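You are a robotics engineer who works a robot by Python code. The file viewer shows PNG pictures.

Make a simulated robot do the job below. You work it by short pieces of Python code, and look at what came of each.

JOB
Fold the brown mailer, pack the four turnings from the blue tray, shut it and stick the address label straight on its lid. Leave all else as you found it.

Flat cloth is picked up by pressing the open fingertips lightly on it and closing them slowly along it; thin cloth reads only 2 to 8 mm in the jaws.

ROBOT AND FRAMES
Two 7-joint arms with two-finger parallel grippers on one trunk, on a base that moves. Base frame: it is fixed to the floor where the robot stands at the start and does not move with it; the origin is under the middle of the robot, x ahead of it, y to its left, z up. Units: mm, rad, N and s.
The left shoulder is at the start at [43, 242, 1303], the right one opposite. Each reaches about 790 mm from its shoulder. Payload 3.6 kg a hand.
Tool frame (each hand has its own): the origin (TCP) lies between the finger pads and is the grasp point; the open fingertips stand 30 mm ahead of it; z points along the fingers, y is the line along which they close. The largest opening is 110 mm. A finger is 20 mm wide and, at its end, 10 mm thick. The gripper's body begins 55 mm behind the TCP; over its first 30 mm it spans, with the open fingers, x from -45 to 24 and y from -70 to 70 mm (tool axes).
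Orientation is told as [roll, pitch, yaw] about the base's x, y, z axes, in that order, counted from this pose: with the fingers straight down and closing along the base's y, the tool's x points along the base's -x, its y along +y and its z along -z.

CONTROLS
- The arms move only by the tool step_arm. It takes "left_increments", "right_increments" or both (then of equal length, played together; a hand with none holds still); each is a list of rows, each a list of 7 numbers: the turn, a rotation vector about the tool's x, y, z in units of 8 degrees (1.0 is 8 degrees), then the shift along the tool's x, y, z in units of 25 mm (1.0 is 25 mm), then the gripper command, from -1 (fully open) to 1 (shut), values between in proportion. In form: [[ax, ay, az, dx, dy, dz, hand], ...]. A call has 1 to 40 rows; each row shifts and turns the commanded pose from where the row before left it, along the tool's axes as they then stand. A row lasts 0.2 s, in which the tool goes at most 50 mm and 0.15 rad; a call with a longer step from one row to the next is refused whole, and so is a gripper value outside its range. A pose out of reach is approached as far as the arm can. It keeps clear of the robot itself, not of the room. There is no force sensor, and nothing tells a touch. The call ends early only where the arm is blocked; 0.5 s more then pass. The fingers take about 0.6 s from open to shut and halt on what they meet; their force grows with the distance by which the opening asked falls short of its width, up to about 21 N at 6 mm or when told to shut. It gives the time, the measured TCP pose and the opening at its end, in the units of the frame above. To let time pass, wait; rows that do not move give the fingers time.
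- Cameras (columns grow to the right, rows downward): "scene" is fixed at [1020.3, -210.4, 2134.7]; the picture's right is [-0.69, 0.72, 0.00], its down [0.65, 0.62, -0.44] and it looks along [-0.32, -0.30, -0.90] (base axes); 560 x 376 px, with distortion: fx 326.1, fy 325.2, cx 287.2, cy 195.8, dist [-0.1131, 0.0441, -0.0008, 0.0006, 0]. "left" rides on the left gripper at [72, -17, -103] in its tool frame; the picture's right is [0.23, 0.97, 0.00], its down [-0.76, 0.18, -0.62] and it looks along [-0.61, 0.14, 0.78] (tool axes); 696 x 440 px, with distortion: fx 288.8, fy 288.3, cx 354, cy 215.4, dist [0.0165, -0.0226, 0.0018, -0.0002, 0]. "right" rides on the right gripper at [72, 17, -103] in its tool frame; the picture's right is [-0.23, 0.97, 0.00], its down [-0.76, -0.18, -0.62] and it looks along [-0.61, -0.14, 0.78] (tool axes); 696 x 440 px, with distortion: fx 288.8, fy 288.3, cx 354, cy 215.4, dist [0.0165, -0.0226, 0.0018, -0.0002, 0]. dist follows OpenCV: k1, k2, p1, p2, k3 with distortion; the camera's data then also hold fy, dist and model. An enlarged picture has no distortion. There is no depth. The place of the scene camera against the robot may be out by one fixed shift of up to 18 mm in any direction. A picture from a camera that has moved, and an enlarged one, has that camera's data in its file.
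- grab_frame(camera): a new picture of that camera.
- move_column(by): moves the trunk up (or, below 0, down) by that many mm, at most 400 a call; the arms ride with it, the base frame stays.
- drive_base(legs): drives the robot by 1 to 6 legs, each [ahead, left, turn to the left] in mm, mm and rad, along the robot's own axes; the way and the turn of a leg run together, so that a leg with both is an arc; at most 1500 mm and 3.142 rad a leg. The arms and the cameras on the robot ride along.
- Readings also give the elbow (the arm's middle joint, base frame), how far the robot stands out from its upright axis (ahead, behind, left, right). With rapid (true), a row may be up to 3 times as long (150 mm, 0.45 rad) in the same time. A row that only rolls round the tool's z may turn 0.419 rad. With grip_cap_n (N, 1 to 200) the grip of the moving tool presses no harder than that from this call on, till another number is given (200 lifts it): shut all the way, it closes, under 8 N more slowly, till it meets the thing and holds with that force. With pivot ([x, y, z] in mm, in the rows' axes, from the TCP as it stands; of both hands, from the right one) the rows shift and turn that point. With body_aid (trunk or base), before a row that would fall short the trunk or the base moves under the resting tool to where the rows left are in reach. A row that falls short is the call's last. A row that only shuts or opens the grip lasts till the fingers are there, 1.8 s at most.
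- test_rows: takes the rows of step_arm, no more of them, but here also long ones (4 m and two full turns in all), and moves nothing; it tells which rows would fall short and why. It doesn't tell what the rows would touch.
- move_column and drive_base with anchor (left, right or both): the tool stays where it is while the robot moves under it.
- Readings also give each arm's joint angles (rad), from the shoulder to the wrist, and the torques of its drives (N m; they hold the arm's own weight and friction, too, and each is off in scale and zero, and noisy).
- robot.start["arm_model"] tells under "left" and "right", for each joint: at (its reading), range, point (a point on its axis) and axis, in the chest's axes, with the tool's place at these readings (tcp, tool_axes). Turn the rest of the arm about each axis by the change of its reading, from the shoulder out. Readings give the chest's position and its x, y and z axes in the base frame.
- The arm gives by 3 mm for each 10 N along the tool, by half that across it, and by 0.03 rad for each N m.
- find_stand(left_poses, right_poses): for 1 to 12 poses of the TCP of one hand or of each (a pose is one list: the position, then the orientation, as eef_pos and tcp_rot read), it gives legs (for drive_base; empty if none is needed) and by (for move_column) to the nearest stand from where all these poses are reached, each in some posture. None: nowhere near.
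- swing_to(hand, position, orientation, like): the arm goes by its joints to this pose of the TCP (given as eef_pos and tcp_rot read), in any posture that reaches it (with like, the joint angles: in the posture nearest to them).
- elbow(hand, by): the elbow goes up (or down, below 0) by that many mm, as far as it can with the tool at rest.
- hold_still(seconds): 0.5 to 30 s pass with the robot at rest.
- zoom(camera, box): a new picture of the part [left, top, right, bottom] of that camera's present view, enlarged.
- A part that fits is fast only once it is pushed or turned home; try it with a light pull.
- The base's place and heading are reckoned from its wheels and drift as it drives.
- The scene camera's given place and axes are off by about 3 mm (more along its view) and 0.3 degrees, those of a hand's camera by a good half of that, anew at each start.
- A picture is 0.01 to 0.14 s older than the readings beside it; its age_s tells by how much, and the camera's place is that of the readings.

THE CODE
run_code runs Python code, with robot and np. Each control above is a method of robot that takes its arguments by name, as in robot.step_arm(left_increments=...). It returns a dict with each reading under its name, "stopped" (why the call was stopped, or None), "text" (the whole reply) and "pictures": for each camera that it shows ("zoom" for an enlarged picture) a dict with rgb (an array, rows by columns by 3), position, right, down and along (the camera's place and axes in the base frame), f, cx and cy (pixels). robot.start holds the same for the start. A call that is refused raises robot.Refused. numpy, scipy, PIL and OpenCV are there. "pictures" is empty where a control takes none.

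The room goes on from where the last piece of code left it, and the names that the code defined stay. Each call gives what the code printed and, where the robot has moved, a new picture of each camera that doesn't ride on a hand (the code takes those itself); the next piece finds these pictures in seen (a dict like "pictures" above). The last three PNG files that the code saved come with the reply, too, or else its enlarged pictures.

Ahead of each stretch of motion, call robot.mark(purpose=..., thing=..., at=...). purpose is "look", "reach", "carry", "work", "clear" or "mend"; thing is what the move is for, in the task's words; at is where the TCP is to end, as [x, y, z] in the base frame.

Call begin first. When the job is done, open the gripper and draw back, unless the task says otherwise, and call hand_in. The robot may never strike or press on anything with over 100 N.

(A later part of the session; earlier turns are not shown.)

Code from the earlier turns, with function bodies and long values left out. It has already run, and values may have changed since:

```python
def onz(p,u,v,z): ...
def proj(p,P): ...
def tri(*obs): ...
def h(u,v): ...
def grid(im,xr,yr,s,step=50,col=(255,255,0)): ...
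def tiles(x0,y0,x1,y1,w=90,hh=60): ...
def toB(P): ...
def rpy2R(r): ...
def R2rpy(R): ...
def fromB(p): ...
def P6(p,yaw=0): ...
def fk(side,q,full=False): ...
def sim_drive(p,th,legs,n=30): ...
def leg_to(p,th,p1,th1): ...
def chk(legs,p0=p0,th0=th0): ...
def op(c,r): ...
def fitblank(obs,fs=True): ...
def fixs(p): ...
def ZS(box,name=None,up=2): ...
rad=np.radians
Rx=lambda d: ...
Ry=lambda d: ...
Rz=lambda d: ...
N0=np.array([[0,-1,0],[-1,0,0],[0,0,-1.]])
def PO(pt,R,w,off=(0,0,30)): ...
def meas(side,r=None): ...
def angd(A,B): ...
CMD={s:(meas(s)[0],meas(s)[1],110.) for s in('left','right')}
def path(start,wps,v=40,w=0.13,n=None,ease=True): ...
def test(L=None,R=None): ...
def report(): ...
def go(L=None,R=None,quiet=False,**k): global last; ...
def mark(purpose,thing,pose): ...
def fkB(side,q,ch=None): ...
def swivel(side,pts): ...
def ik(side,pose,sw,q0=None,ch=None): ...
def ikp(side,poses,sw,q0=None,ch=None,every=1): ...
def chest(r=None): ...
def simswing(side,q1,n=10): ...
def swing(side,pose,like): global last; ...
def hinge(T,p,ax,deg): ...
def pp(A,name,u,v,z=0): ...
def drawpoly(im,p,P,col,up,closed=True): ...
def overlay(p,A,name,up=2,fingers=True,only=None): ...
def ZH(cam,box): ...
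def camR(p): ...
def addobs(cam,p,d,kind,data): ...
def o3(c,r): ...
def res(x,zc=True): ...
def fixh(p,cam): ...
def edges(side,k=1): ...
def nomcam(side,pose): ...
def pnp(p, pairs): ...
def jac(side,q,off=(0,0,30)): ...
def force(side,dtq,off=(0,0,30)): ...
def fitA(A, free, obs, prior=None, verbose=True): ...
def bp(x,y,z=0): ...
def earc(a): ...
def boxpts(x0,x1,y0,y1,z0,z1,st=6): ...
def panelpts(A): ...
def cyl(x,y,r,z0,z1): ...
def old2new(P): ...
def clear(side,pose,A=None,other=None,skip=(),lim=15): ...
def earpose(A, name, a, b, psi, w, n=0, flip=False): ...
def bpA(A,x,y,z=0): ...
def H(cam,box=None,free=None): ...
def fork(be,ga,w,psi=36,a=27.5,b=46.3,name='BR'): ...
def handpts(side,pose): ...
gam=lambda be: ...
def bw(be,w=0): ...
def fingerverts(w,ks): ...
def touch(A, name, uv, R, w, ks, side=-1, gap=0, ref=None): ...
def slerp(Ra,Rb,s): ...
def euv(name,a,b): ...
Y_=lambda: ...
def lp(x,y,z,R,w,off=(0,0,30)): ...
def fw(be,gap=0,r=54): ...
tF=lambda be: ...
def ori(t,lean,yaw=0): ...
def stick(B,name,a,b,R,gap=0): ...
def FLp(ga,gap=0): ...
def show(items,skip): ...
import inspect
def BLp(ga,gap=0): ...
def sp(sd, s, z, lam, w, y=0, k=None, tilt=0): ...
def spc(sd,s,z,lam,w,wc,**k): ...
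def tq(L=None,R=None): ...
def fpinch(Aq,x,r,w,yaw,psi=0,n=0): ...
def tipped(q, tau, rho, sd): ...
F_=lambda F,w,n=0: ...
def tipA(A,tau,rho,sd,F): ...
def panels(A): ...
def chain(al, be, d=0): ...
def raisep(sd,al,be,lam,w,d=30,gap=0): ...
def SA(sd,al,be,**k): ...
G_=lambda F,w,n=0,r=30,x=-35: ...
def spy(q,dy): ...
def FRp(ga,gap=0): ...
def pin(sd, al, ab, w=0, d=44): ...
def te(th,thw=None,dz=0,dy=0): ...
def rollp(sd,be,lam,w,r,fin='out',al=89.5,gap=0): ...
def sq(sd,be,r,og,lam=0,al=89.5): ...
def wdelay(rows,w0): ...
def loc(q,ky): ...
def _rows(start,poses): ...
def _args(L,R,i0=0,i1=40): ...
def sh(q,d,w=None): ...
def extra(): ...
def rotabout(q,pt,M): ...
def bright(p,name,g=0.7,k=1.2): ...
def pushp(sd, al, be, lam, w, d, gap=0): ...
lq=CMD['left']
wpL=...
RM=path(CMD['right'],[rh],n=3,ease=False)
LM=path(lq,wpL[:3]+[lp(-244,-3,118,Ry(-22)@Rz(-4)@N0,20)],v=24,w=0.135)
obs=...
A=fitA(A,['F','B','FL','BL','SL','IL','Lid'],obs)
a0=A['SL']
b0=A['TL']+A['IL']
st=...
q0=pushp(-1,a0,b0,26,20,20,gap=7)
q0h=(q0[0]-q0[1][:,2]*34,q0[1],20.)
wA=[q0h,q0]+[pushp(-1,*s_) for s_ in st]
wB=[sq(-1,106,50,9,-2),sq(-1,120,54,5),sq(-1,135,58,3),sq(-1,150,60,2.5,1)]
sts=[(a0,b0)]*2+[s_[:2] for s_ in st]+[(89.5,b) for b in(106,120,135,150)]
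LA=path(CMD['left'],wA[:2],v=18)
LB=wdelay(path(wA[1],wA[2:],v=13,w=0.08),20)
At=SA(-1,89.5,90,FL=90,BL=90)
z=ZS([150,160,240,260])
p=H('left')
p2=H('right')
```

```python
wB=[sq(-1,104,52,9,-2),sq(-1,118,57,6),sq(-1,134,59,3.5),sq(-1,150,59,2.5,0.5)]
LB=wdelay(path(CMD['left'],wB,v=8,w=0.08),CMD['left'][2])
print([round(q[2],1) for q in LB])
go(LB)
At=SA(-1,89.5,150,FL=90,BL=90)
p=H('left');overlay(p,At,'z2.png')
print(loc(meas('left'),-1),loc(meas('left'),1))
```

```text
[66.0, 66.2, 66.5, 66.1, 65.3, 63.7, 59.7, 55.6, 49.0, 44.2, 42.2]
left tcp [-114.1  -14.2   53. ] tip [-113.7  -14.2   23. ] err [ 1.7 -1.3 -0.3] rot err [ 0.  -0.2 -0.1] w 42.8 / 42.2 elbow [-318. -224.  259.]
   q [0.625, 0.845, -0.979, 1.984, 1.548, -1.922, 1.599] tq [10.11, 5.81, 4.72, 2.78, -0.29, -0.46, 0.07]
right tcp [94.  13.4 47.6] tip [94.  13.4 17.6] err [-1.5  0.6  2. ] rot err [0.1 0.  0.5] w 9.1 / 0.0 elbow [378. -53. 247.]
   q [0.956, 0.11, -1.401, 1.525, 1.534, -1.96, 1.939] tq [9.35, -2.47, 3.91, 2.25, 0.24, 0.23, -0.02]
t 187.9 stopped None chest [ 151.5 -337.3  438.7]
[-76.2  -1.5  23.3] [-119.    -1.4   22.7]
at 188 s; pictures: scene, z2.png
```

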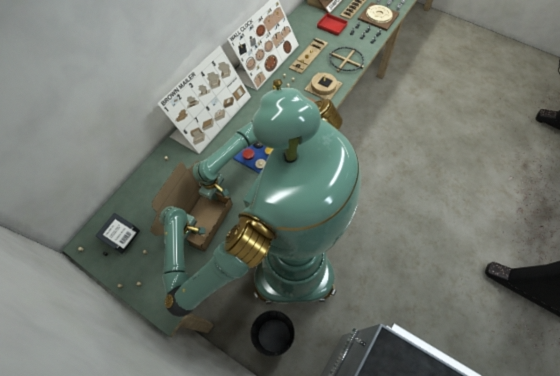

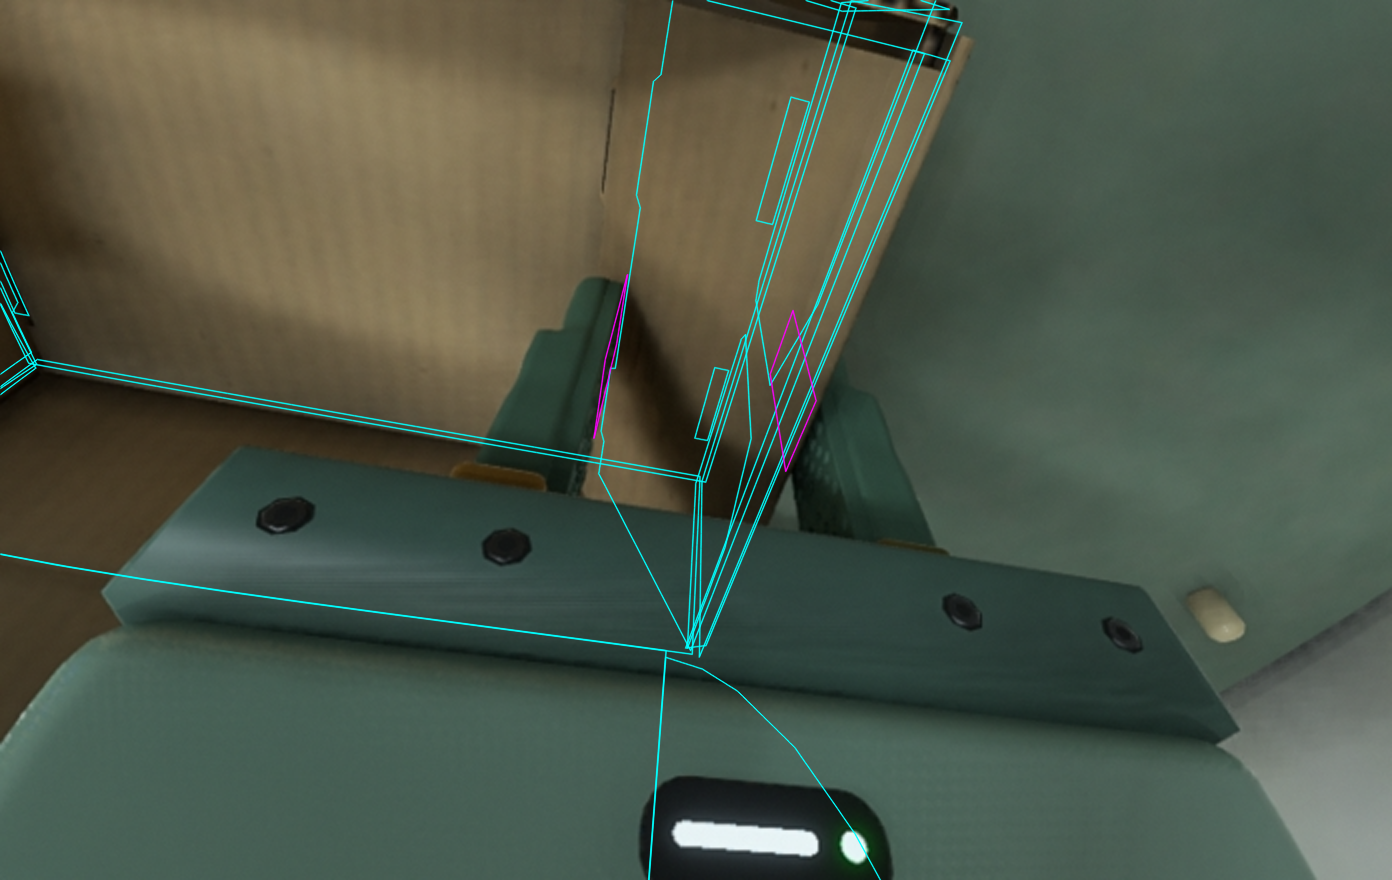

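```python
def sq2(sd,w,zin,og,lam): return sp(sd,2.5+og,zin-w*np.sin(rad(lam)),lam,w)
S_=[sq2(-1,37,20.8,2.2,1),sq2(-1,31.5,19.0,2,1.5),sq2(-1,26,18.2,1.6,2.5),sq2(-1,21,18.2,1.2,4),sq2(-1,16,18.4,1,5.5),sq2(-1,11.5,18.6,0.8,6.5)]
S_=wdelay(S_,CMD['left'][2]);S_+=[sh(S_[-1],[0,0,0],0)]
go(S_);extra()
At=SA(-1,89.5,180,FL=90,BL=90)
p=H('left');overlay(p,At,'z2.png')
print(loc(meas('left'),-1),loc(meas('left'),1))
```

```text
left tcp [-131.8  -16.5   47.5] tip [-128.1  -16.1   17.7] err [ 0.7 -1.5 -0.3] rot err [ 0.1 -0.5 -0.1] w 17.5 / 0.0 elbow [-334. -244.  264.]
   q [0.546, 0.92, -0.894, 1.969, 1.548, -1.738, 1.407] tq [8.54, 9.56, 4.38, 1.7, -0.84, -1.13, 0.03]
right tcp [91.5 12.5 47.3] tip [91.4 12.5 17.3] err [-4.  -0.2  1.7] rot err [-0.   0.2  0.3] w 9.0 / 0.0 elbow [377. -50. 244.]
   q [0.956, 0.106, -1.401, 1.524, 1.536, -1.96, 1.941] tq [9.91, -0.07, 4.01, 1.5, -0.08, -0.4, -0.1]
t 189.9 stopped None chest [ 151.3 -337.5  438.7]
extra: []
[-103.5   -1.6   18.8] [-120.9   -1.6   16.7]
at 190 s; pictures: scene, z2.png
```

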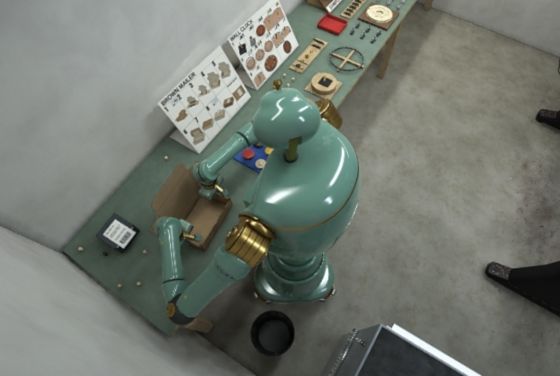

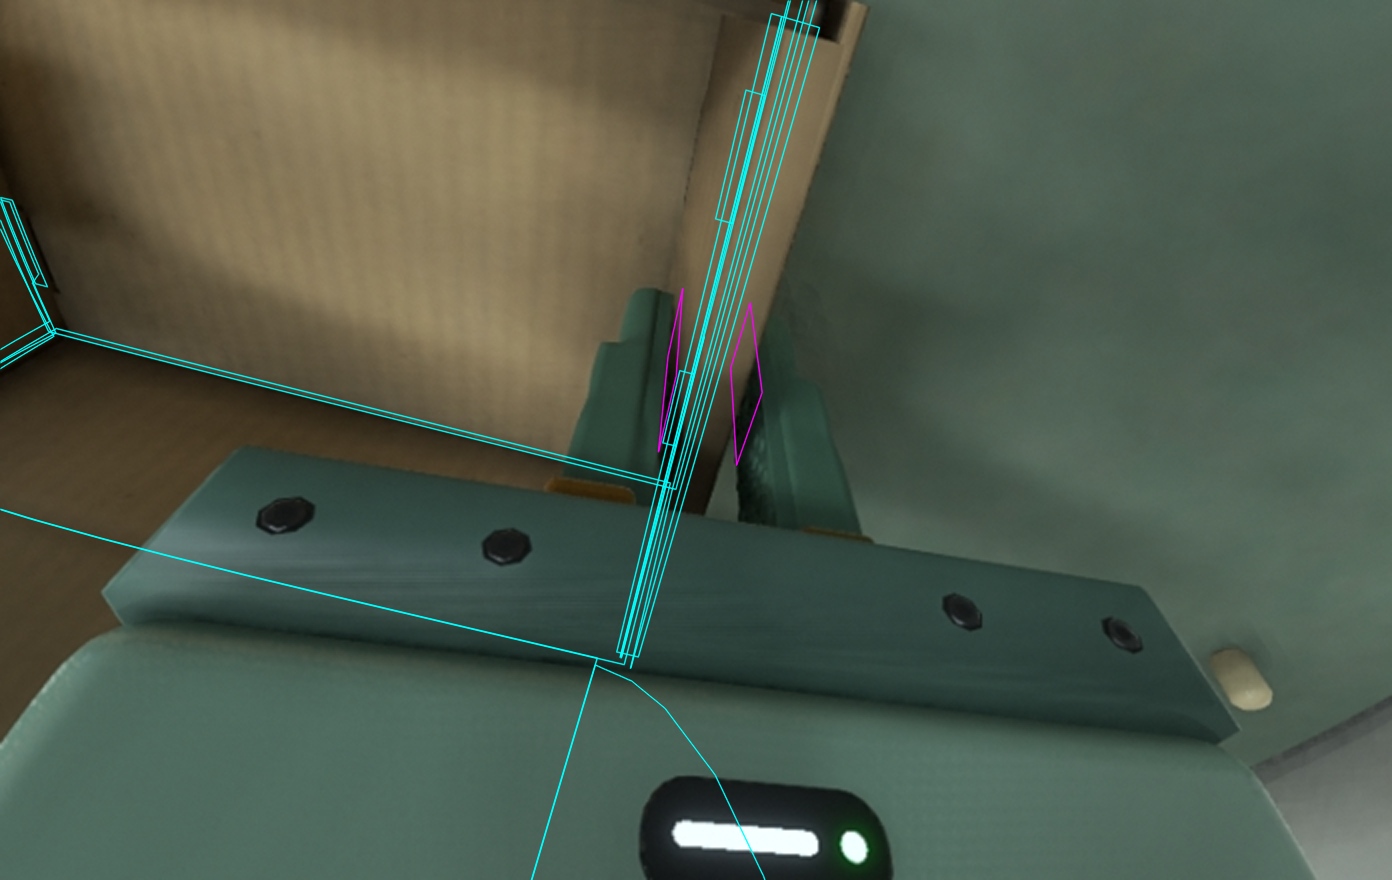

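```python
def sq3(sd,wref,wc,zout,og,lam): 
    q=sp(sd,2.5+og,zout,lam,wref);return (q[0],q[1],float(wc))
S_=[sq3(-1,18,18.5,16.5,1.5,6),sq3(-1,18,18.5,16.5,1.5,2),sq3(-1,18,18.5,16.5,1.5,-1.5),sq3(-1,18,18.5,16.5,1.5,-1.5),sq3(-1,17.5,0,16.5,2,-1.5),sq3(-1,17,0,16.8,2.5,1),sq3(-1,16,0,17,2.8,3.5),sq3(-1,14.5,0,17.2,3,5.5),sq3(-1,13,0,17.4,3,7)]
go(S_);extra()
p=H('left');overlay(p,At,'z2.png')
print(loc(meas('left'),-1),loc(meas('left'),1))
```

```text
left tcp [-132.7  -15.4   46.3] tip [-130.   -15.    16.4] err [ 1.5 -0.2 -1.7] rot err [-0.   1.7 -0.2] w 13.0 / 0.0 elbow [-333. -244.  264.]
   q [0.562, 0.913, -0.916, 1.963, 1.534, -1.765, 1.431] tq [10.45, 9.14, 5.76, 1.75, 0.0, -0.47, 0.17]
right tcp [91.  12.5 47.4] tip [90.9 12.5 17.4] err [-4.5 -0.2  1.8] rot err [-0.1  0.1  0.2] w 9.0 / 0.0 elbow [372. -53. 244.]
   q [0.956, 0.105, -1.401, 1.522, 1.536, -1.96, 1.944] tq [10.16, 0.43, 3.81, 1.18, 0.09, -0.83, -0.2]
t 192.6 stopped None chest [ 151.7 -337.5  438.7]
extra: []
[-107.4   -0.3   17. ] [-120.3   -0.3   15.8]
at 193 s; pictures: scene, z2.png
```

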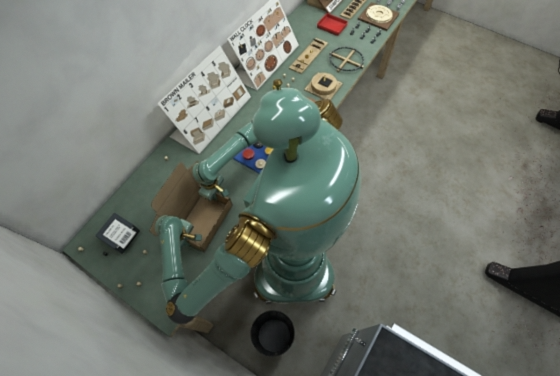

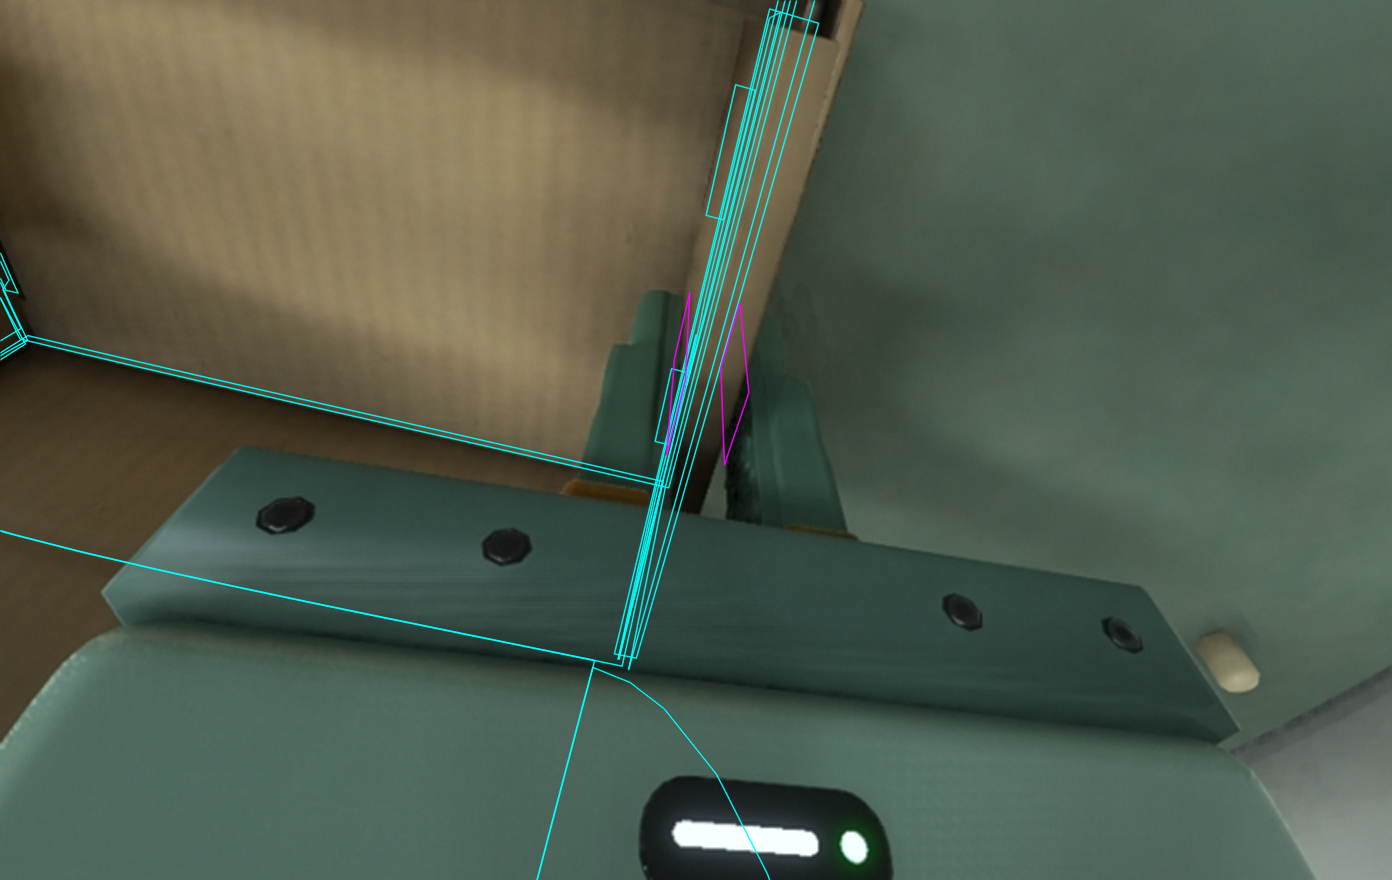

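```python
q0=lp(-115.3,0,17,N0,0)
S_=path(CMD['left'],[q0],n=3,ease=False)+[sh(q0,[0,0,-d]) for d in(2.5,6,9.5,12.5,13)]
mark('work','left side wall of the mailer (press the tabs home)',S_[-1])
go(S_,[sh(CMD['right'],[-2,0,0])]);extra()
z=ZS([165,195,215,250]);overlay(z,None,'z1.png',fingers=False)
z2=H('left',[320,0,450,140]);bright(z2,'z2.png')
z3=H('right',[255,0,385,140]);bright(z3,'z3.png')
print(loc(meas('left'),-1),loc(meas('left'),1))
```

```text
left tcp [-131.1  -15.3   41.7] tip [-131.4  -15.2   11.7] err [ 0.3 -0.4  7.7] rot err [0.2 0.5 0.1] w 9.2 / 0.0 elbow [-324. -230.  260.]
   q [0.602, 0.873, -0.976, 1.957, 1.504, -1.871, 1.538] tq [3.57, 2.44, 0.52, 0.44, -0.02, 0.98, 0.14]
right tcp [90.8 13.6 46.6] tip [90.7 13.6 16.6] err [-2.7  1.1  1. ] rot err [-0.1  0.2  0.3] w 9.0 / 0.0 elbow [374. -52. 245.]
   q [0.956, 0.101, -1.4, 1.513, 1.534, -1.958, 1.934] tq [9.63, -2.52, 3.6, 2.27, 0.51, -0.05, 0.04]
t 194.4 stopped None chest [ 151.6 -339.1  440.1]
extra: []
[-110.7   -0.3   11.7] [-119.9   -0.3   11.7]
at 194 s; pictures: scene, z1.png, z2.png, z3.png
```

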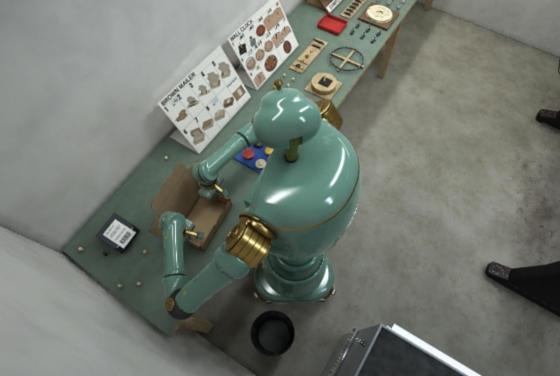

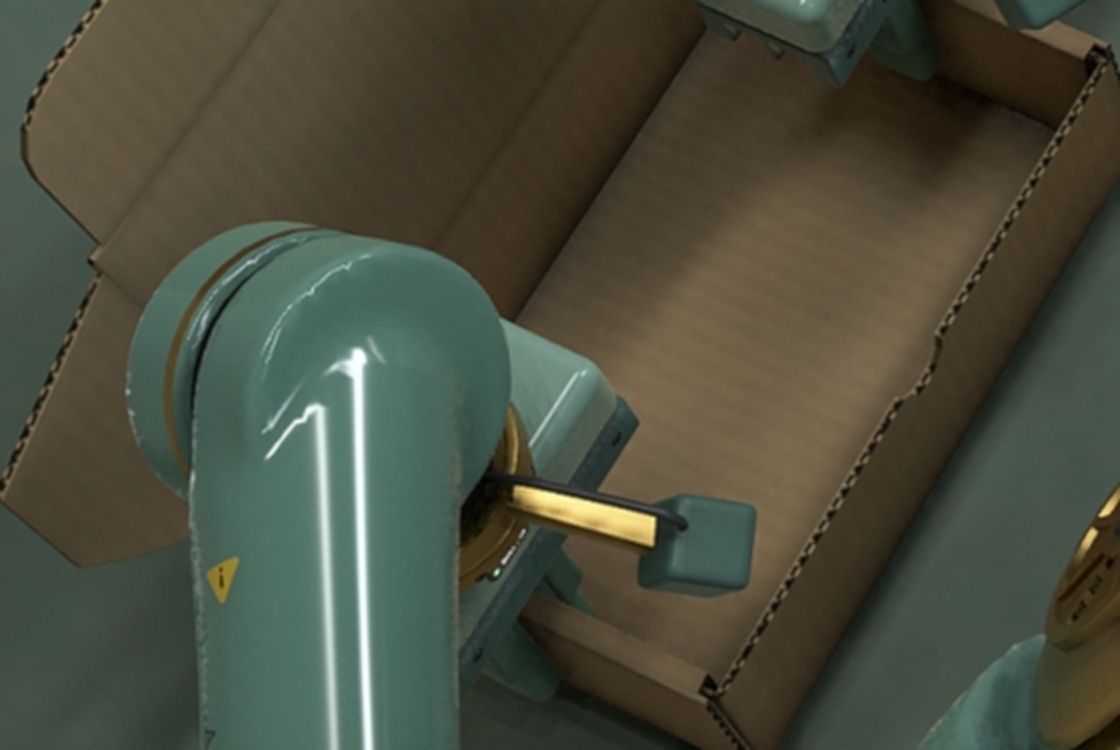

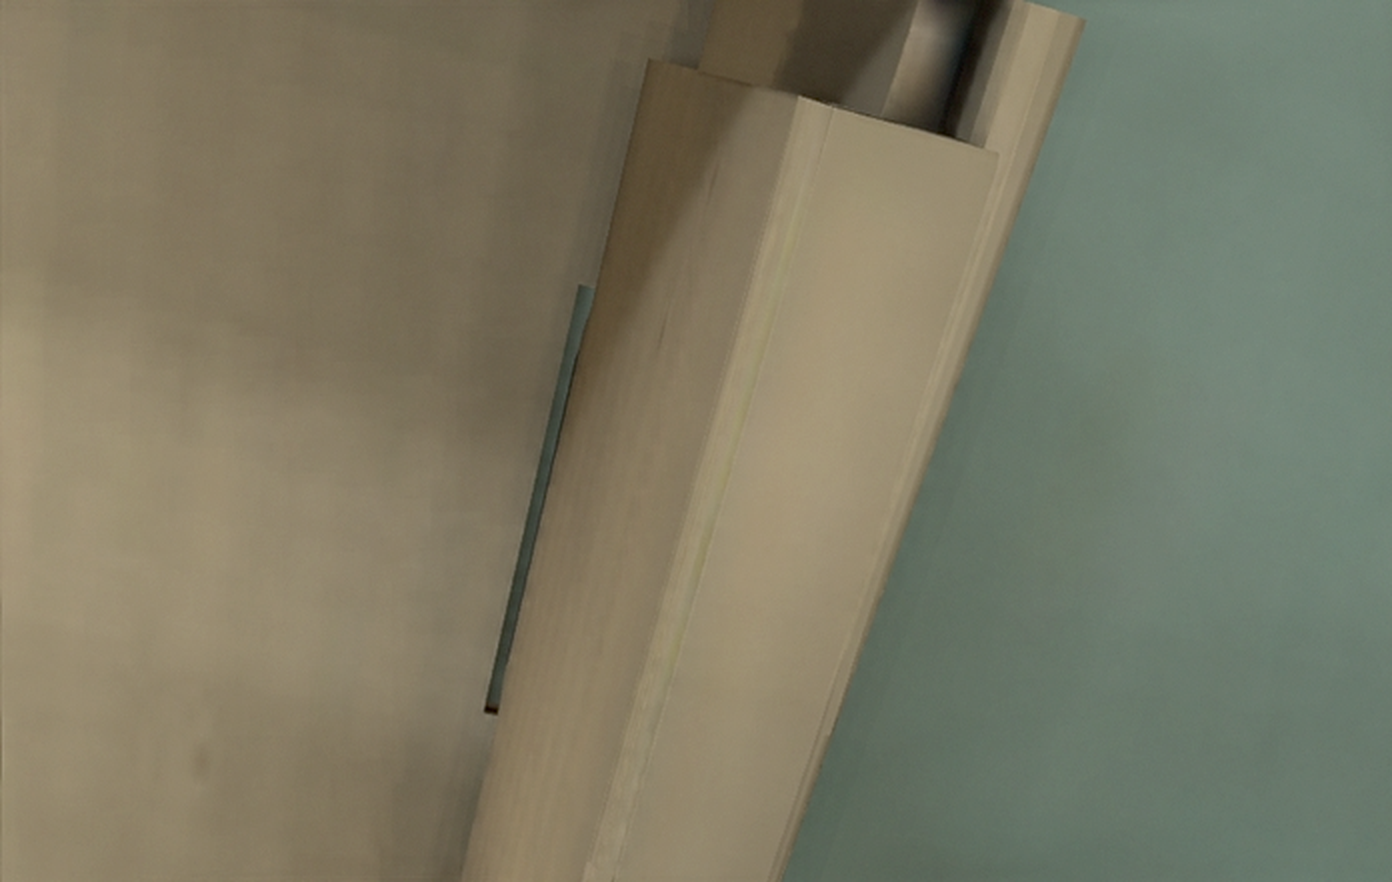

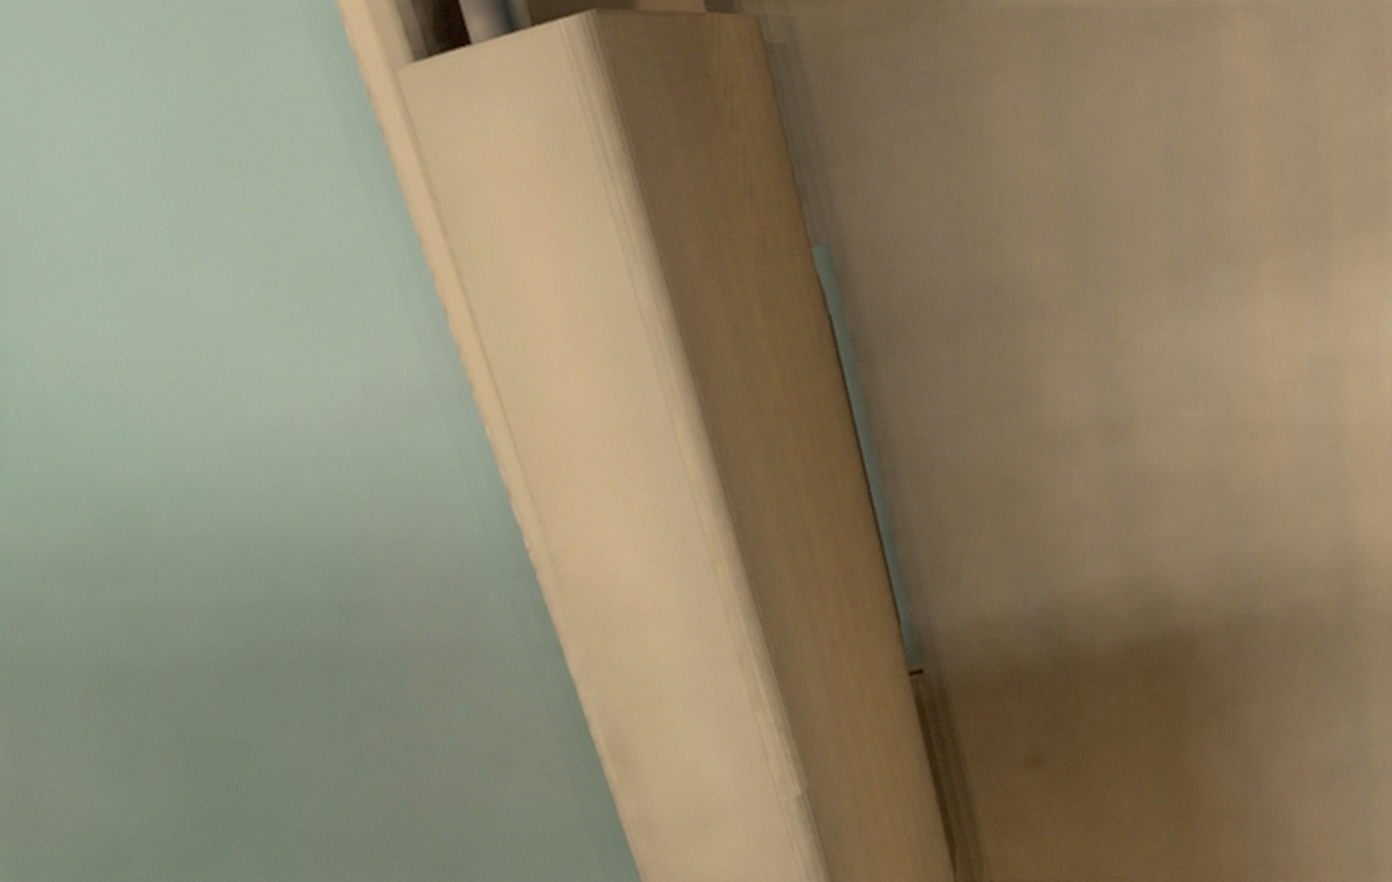

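```python
A.update(x=A['x']-2.3*np.cos(rad(6.9)),y=A['y']-2.3*np.sin(rad(6.9)),SL=90,TL=90,IL=90,SR=90,FL=90,BL=90)
A0=dict(A)
def flapp(Aq,sd,ga,th,w,psi=15,u=38,v=88,n=0):
    # hand in the plane of a lid flap, from its far end; th = lid angle over the rim (90 upright)
    nm='L'+('R' if sd>0 else 'L');B={**Aq,nm:ga,'Lid':180-Aq['B']-th};T=panels(B)[nm][0]
    zt=-np.array([sd*np.sin(rad(psi)),np.cos(rad(psi)),0]);xt=np.array([sd*np.cos(rad(psi)),-np.sin(rad(psi)),0]);yt=np.cross(zt,xt)
    return PO((T@np.array([sd*(105.3+u),145.2+v,-1.25+n,1]))[:3],T[:3,:3]@np.stack([xt,yt,zt],1),w),B
def back(q,d,w=None): return (q[0]-q[1][:,2]*d,q[1],q[2] if w is None else float(w))
for dy in(0,30,55):
    A.update(x=A0['x'],y=A0['y']+dy)
    P={}
    for sd,s_ in((-1,'left'),(1,'right')):
        P[s_]=[sh(CMD[s_],[sd*40,0,110]),back(flapp(A,sd,0,90,20)[0],40)]+[flapp(A,sd,g,t,0,psi=ps)[0] for g,t,ps in((0,90,15),(45,90,15),(92,90,12),(92,72,12),(92,55,12))]
        P[s_].append(back(P[s_][-1],36))
    print(dy,'L',tq(P['left'],None));print('   R',tq(None,P['right']))
A.update(A0)
for sd,s_ in((-1,'left'),(1,'right')):
    for g,t,ps in((0,90,15),(45,90,15),(92,90,12),(92,55,12)):
        q,B=flapp(A,sd,g,t,0,psi=ps);print(s_,g,t,np.round(q[0]+q[1][:,2]*30),np.round(q[1][:,2],2),np.round(q[1][:,0],2),clear(s_,q,B,lim=14))
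```

```text
0 L left hand would fall short: row 7, 8 (row 7: joint 4 at its end (1 is at the shoulder); short by 29.0 mm and 0.244 rad; the last pose is in reach with the trunk moved by 100.0 mm; with body_aid the robot looks for a place from whi
   R right hand would fall short: row 7, 8 (row 7: the arm would meet the robot's body; short by 8.0 mm and 0.07 rad; the last pose is in reach with the trunk moved by 150.0 mm; with body_aid the robot looks for a place from which the 
30 L left hand would fall short: row 8 (row 8: joint 4 at its end (1 is at the shoulder); short by 27.0 mm and 0.0 rad; the last pose is in reach with the trunk moved by 50.0 mm; with body_aid the robot looks for a place from which the
   R right hand would fall short: row 8 (row 8: the arm would meet the robot's body; short by 15.0 mm and 0.0 rad; the last pose is in reach with the trunk moved by 50.0 mm; with body_aid the robot looks for a place from which the rows
55 L left hand would fall short: row 8 (row 8: joint 4 at its end (1 is at the shoulder); short by 7.0 mm and 0.0 rad; the last pose is in reach with the trunk moved by 50.0 mm; with body_aid the robot looks for a place from which the 
   R every row is in reach
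left 0 90 [-171.   59.  157.] [ 0.26  0.03 -0.97] [-0.96 -0.12 -0.26] ['f+-LL -1', 'f--LL -1']
left 45 90 [-157.   33.  157.] [ 0.16  0.2  -0.97] [-0.6  -0.76 -0.26] ['f+-LL -1', 'f--LL -1']
left 92 90 [-127.   26.  157.] [-0.03  0.21 -0.98] [ 0.15 -0.97 -0.21] ['f+-LL -1', 'f--LL -1', 'body-Tuck 10']
left 92 55 [-122.  -18.  119.] [-0.1   0.73 -0.68] [ 0.12 -0.67 -0.73] ['f+-LL -1', 'f--LL -1', 'body-Tuck 10']
right 0 90 [114.  93. 157.] [-0.26 -0.03 -0.97] [ 0.96  0.12 -0.26] ['f+-LR -1', 'f--LR -1']
right 45 90 [106.  65. 157.] [-0.2   0.16 -0.97] [ 0.76 -0.6  -0.26] ['f+-LR -1', 'f--LR -1']
right 92 90 [ 79.  51. 157.] [-0.02  0.21 -0.98] [ 0.08 -0.97 -0.21] ['f+-LR -1', 'f--LR -1', 'body-Tuck 10']
right 92 55 [ 84.   7. 119.] [-0.08  0.73 -0.68] [ 0.05 -0.68 -0.73] ['f+-LR -1', 'f--LR -1', 'body-Tuck 10']
at 194 s; pictures: scene
```

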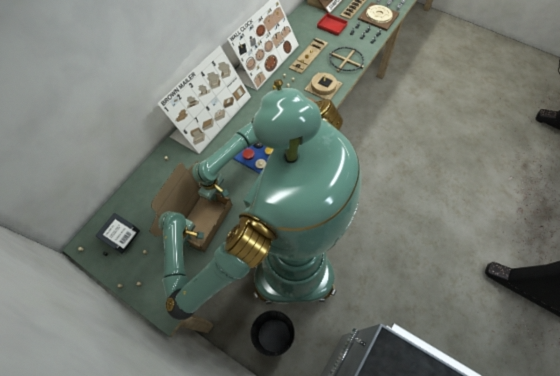

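```python
A.update(A0)
l0=lp(-113,0,12.5,N0,0);r0=lp(113,0,17.6,N0,0)
print(np.round(l0[0]-meas('left')[0],1),np.round(r0[0]-meas('right')[0],1))
d=np.array([4,58,0.])
LS=[sh(l0,[0,0,-3.5]),sh(l0,[0,0,0])]+path(l0,[sh(l0,d)],n=6)
RS=[sh(r0,[0,0,-1]),r0]+path(r0,[sh(r0,d)],n=6)
LS+=[LS[-1],sh(LS[-1],[0,0,0],30)];RS+=[RS[-1],sh(RS[-1],[0,0,0],30)]
print(tq(LS,RS))
mark('carry','folded mailer (back from the chest)',RS[-1])
go(LS,RS);extra()
c=bpA(A,4,58);A.update(x=c[0],y=c[1])
z=ZS([140,140,240,250]);overlay(z,A,'z1.png')
z2=H('left',[290,0,450,160]);bright(z2,'z2.png')
z3=H('right',[255,0,415,160]);bright(z3,'z3.png')
```

```text
[-0.3  0.4  0.8] [ 2.1 -1.2  1. ]
every row is in reach
left tcp [-133.8   42.3   42.5] tip [-134.    42.4   12.5] err [ 0.6 -0.9  0. ] rot err [ 0.1  0.2 -0.2] w 30.1 / 30.0 elbow [-298. -195.  252.]
   q [0.691, 0.747, -0.944, 1.733, 1.536, -1.908, 1.421] tq [12.4, 4.28, 5.05, 3.32, 0.0, -0.02, 0.08]
right tcp [88.  72.2 46.3] tip [88.  72.2 16.3] err [-1.9  1.7 -1.3] rot err [0.  0.  0.1] w 29.8 / 30.0 elbow [350. -47. 260.]
   q [1.002, 0.035, -1.335, 1.264, 1.515, -1.885, 1.719] tq [14.21, -3.15, 5.52, 3.36, 0.06, 0.04, -0.01]
t 197.3 stopped None chest [ 150.7 -337.2  439.9]
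extra: []
at 197 s; pictures: scene, z1.png, z2.png, z3.png
```

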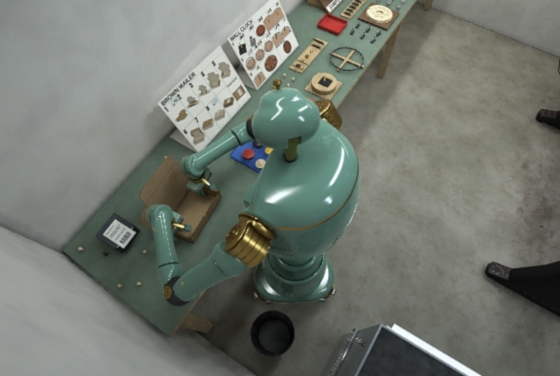

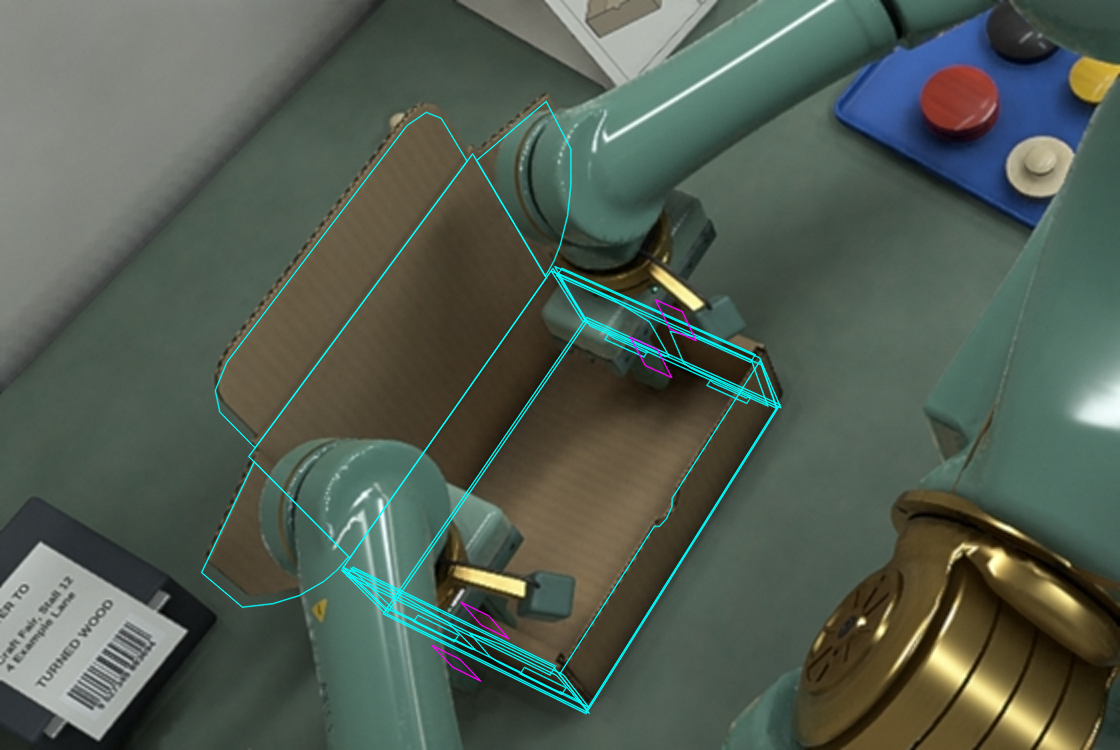

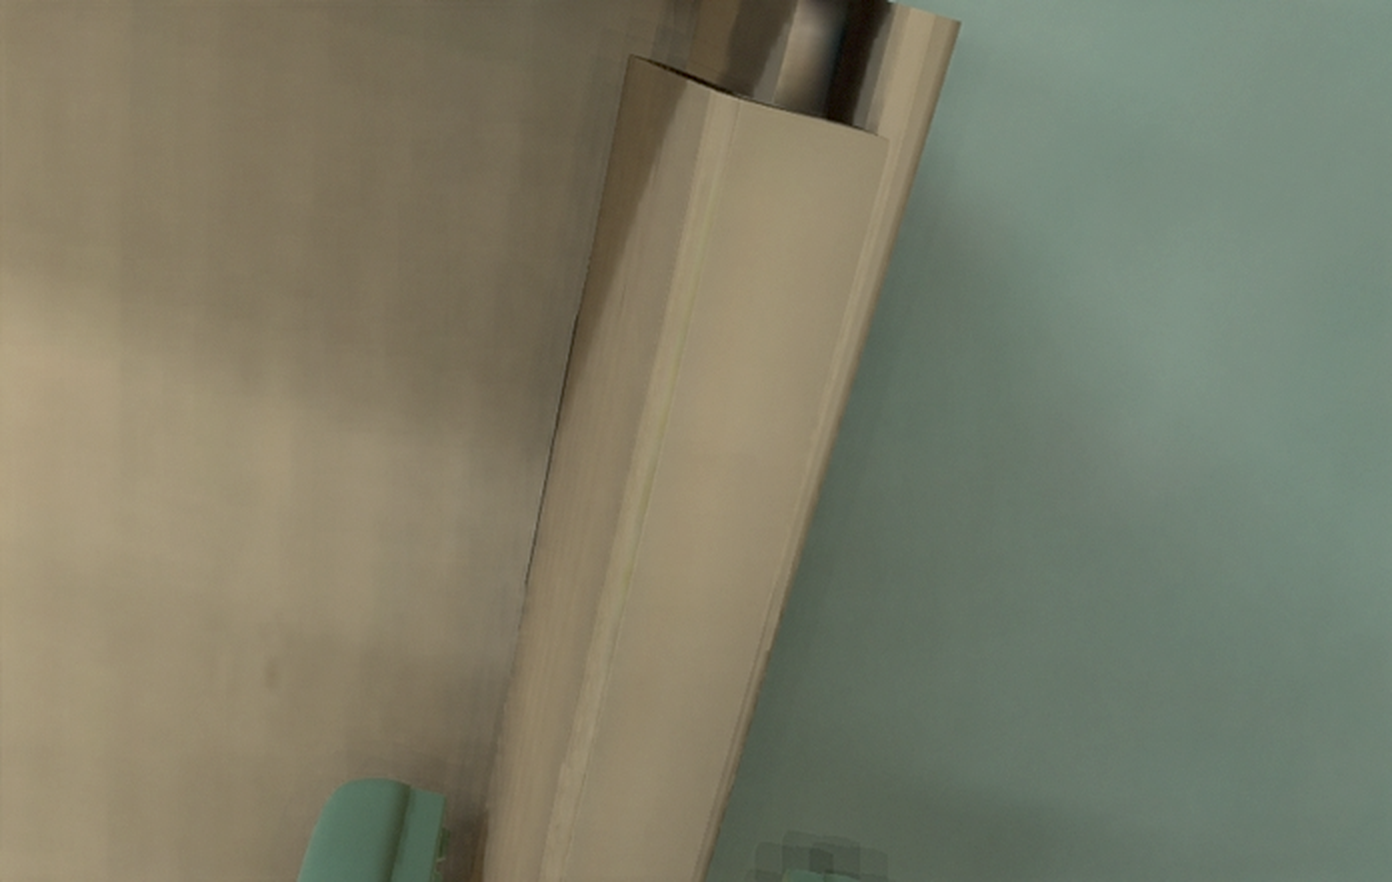

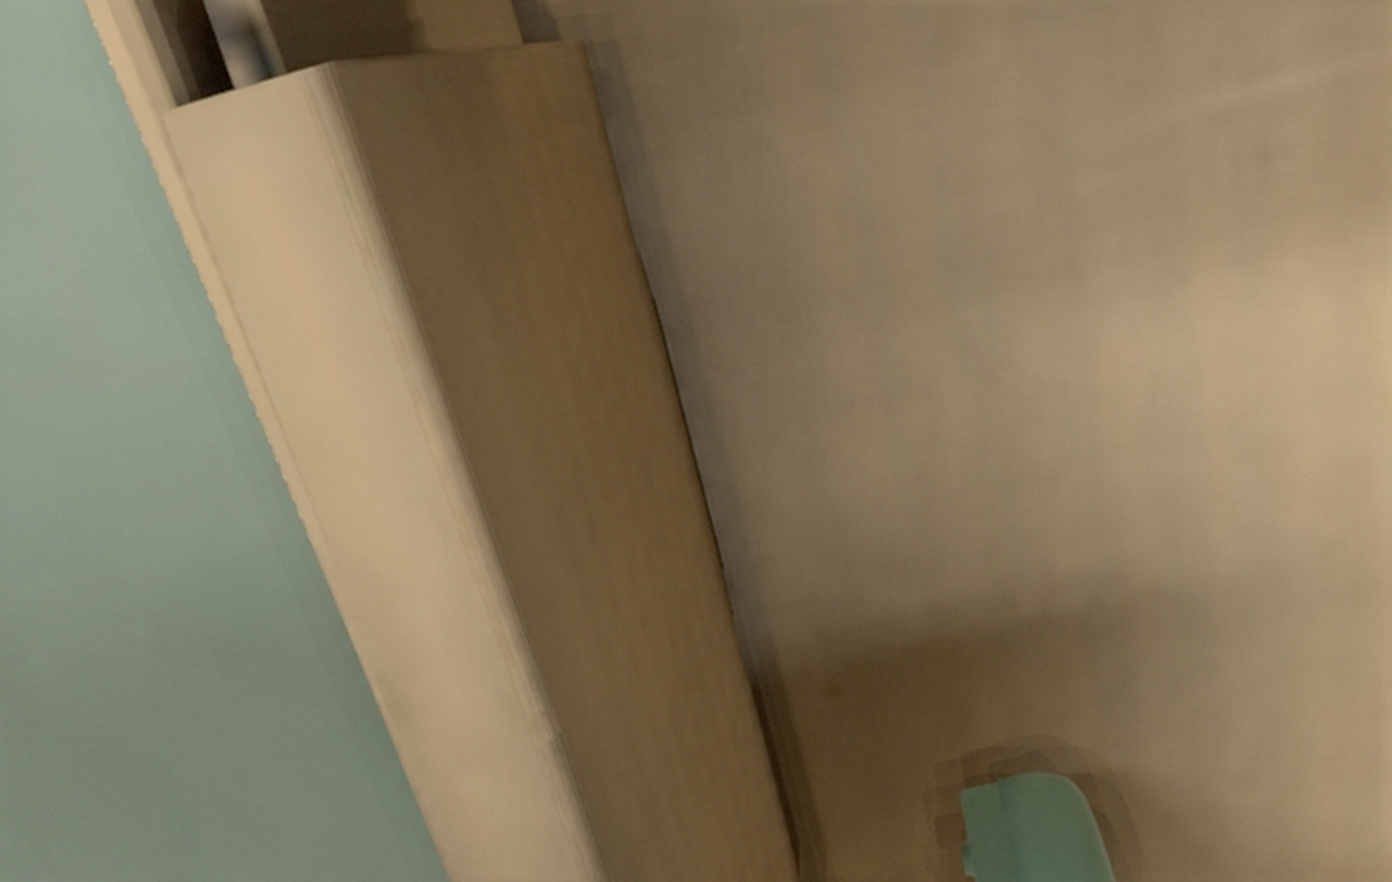

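```python
z=ZS([222,128,272,172],'z1.png')
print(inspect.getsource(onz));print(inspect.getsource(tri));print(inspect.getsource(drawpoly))
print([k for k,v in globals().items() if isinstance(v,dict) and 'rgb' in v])
```

```text
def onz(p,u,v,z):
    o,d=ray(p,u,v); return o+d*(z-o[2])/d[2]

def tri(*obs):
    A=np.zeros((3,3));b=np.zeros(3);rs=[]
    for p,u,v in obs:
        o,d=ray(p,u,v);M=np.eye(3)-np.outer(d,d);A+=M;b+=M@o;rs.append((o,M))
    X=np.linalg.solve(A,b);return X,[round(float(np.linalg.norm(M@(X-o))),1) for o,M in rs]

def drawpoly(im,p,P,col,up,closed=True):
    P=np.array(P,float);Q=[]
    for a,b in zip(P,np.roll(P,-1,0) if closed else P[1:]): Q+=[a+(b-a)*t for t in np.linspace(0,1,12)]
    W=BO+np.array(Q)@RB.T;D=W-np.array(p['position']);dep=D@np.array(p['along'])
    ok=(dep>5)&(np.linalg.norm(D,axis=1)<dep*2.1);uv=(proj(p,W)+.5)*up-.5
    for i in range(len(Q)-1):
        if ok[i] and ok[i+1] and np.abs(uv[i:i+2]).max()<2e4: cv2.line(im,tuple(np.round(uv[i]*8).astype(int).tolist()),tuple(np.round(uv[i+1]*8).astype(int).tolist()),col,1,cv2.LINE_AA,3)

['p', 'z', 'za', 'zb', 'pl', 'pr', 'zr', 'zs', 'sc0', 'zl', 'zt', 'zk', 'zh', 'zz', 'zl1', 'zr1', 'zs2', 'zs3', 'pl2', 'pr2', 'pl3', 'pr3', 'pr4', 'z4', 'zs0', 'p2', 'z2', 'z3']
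at 197 s; pictures: z1.png
```

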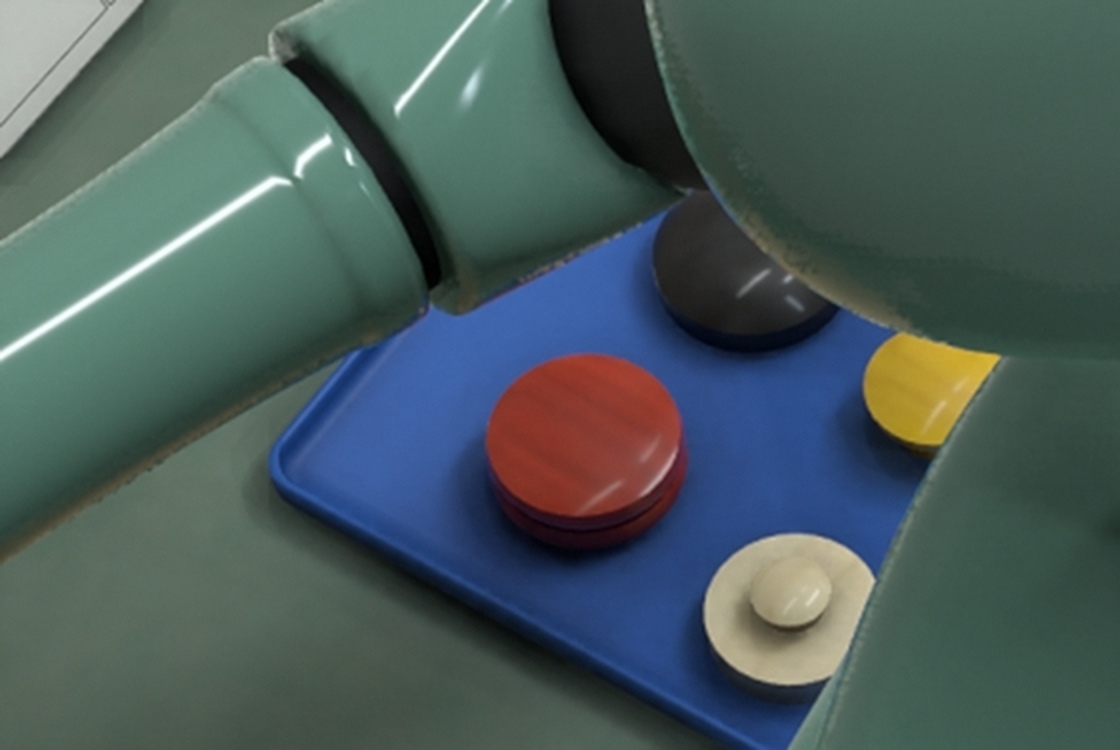

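```python
A.update(SL=88,SR=88,TL=91,IL=91,TR=91,IR=91)
RN=lambda yaw,lean=0,t=0: Ry(lean)@Rx(t)@Rz(yaw)@N0
rq=CMD['right'];lq=CMD['left']
wpR=[sh(rq,[0,0,40]),sh(rq,[6,-3,72]),PO((200,52,108),RN(-4),50),PO((300,28,92),RN(-24),70),PO((338,20,62),RN(-38),74)]
RA=path(rq,wpR,v=36,w=0.14)
pre=back(flapp(A,-1,0,90,32)[0],52)
wpL=[sh(lq,[0,0,40]),sh(lq,[-5,-3,72]),lp(-165,-14,150,Ry(-6)@Rz(-34)@N0,30),lp(-180,20,208,Ry(-13)@Rz(-76)@N0,32),pre]
LA=path(lq,wpL,v=36,w=0.14)
for i in range(max(len(LA),len(RA))):
    l=LA[min(i,len(LA)-1)];q=RA[min(i,len(RA)-1)]
    print(i,np.round(l[0]+l[1][:,2]*30),clear('left',l,A,lim=9),'|',np.round(q[0]+q[1][:,2]*30),clear('right',q,A,lim=9))
print(tq(LA,RA))
```

```text
0 [-134.   43.   29.] [] | [90. 71. 34.] ['f--SR 9', 'f--TR 9']
1 [-135.   43.   63.] [] | [91. 70. 68.] []
2 [-141.   38.   91.] [] | [100.  67.  93.] []
3 [-150.   34.  109.] [] | [127.  63. 101.] []
4 [-162.   29.  123.] [] | [166.  58. 106.] []
5 [-173.   25.  135.] [] | [202.  52. 108.] []
6 [-182.   23.  146.] [] | [236.  44. 106.] []
7 [-188.   24.  158.] [] | [269.  36. 100.] []
8 [-193.   26.  172.] [] | [298.  29.  93.] []
9 [-197.   31.  185.] [] | [320.  24.  81.] []
10 [-201.   37.  196.] [] | [333.  21.  68.] []
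11 [-203.   45.  204.] [] | [338.  20.  62.] []
12 [-203.   54.  208.] [] | [338.  20.  62.] []
13 [-198.   77.  208.] [] | [338.  20.  62.] []
14 [-191.  103.  208.] [] | [338.  20.  62.] []
15 [-187.  115.  207.] [] | [338.  20.  62.] []
every row is in reach
at 197 s; pictures: scene
```

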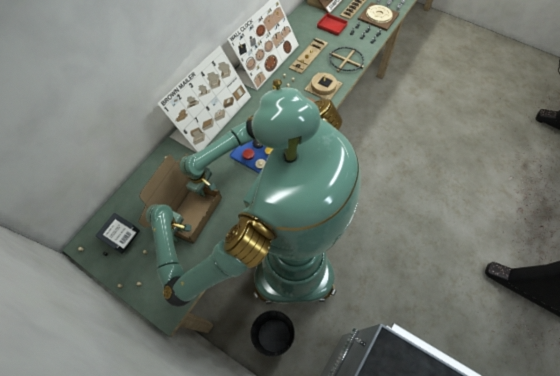

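```python
mark('reach','red turning in the blue tray',RA[-1])
go(LA,RA)
z=ZS([160,150,240,240]);overlay(z,None,'z1.png',fingers=False)
p=H('left');overlay(p,A,'z2.png')
p2=H('right');overlay(p2,None,'z3.png')
zt=ZS([222,128,272,172])
```

```text
left tcp [-194.3  111.3  235. ] tip [-186.6  112.   206. ] err [ 0.7 -2.7 -1.3] rot err [-0.3 -0.1 -0.3] w 31.1 / 32.0 elbow [-312. -156.  317.]
   q [0.983, 0.778, -0.609, 1.55, 2.194, -2.358, -0.129] tq [14.52, 4.61, 5.38, 2.52, 0.15, 0.27, 0.03]
right tcp [338.5  21.1  90.6] tip [338.5  20.9  60.6] err [ 0.5  1.1 -1.4] rot err [-0.2 -0.   0.1] w 73.9 / 74.0 elbow [ 594. -109.  303.]
   q [0.934, 0.871, -1.272, 2.054, 1.669, -1.878, 2.464] tq [9.98, 3.32, 6.38, 2.39, 0.05, 0.1, -0.08]
t 201.0 stopped None chest [ 150.9 -337.2  440.2]
at 201 s; pictures: scene, z1.png, z2.png, z3.png
```

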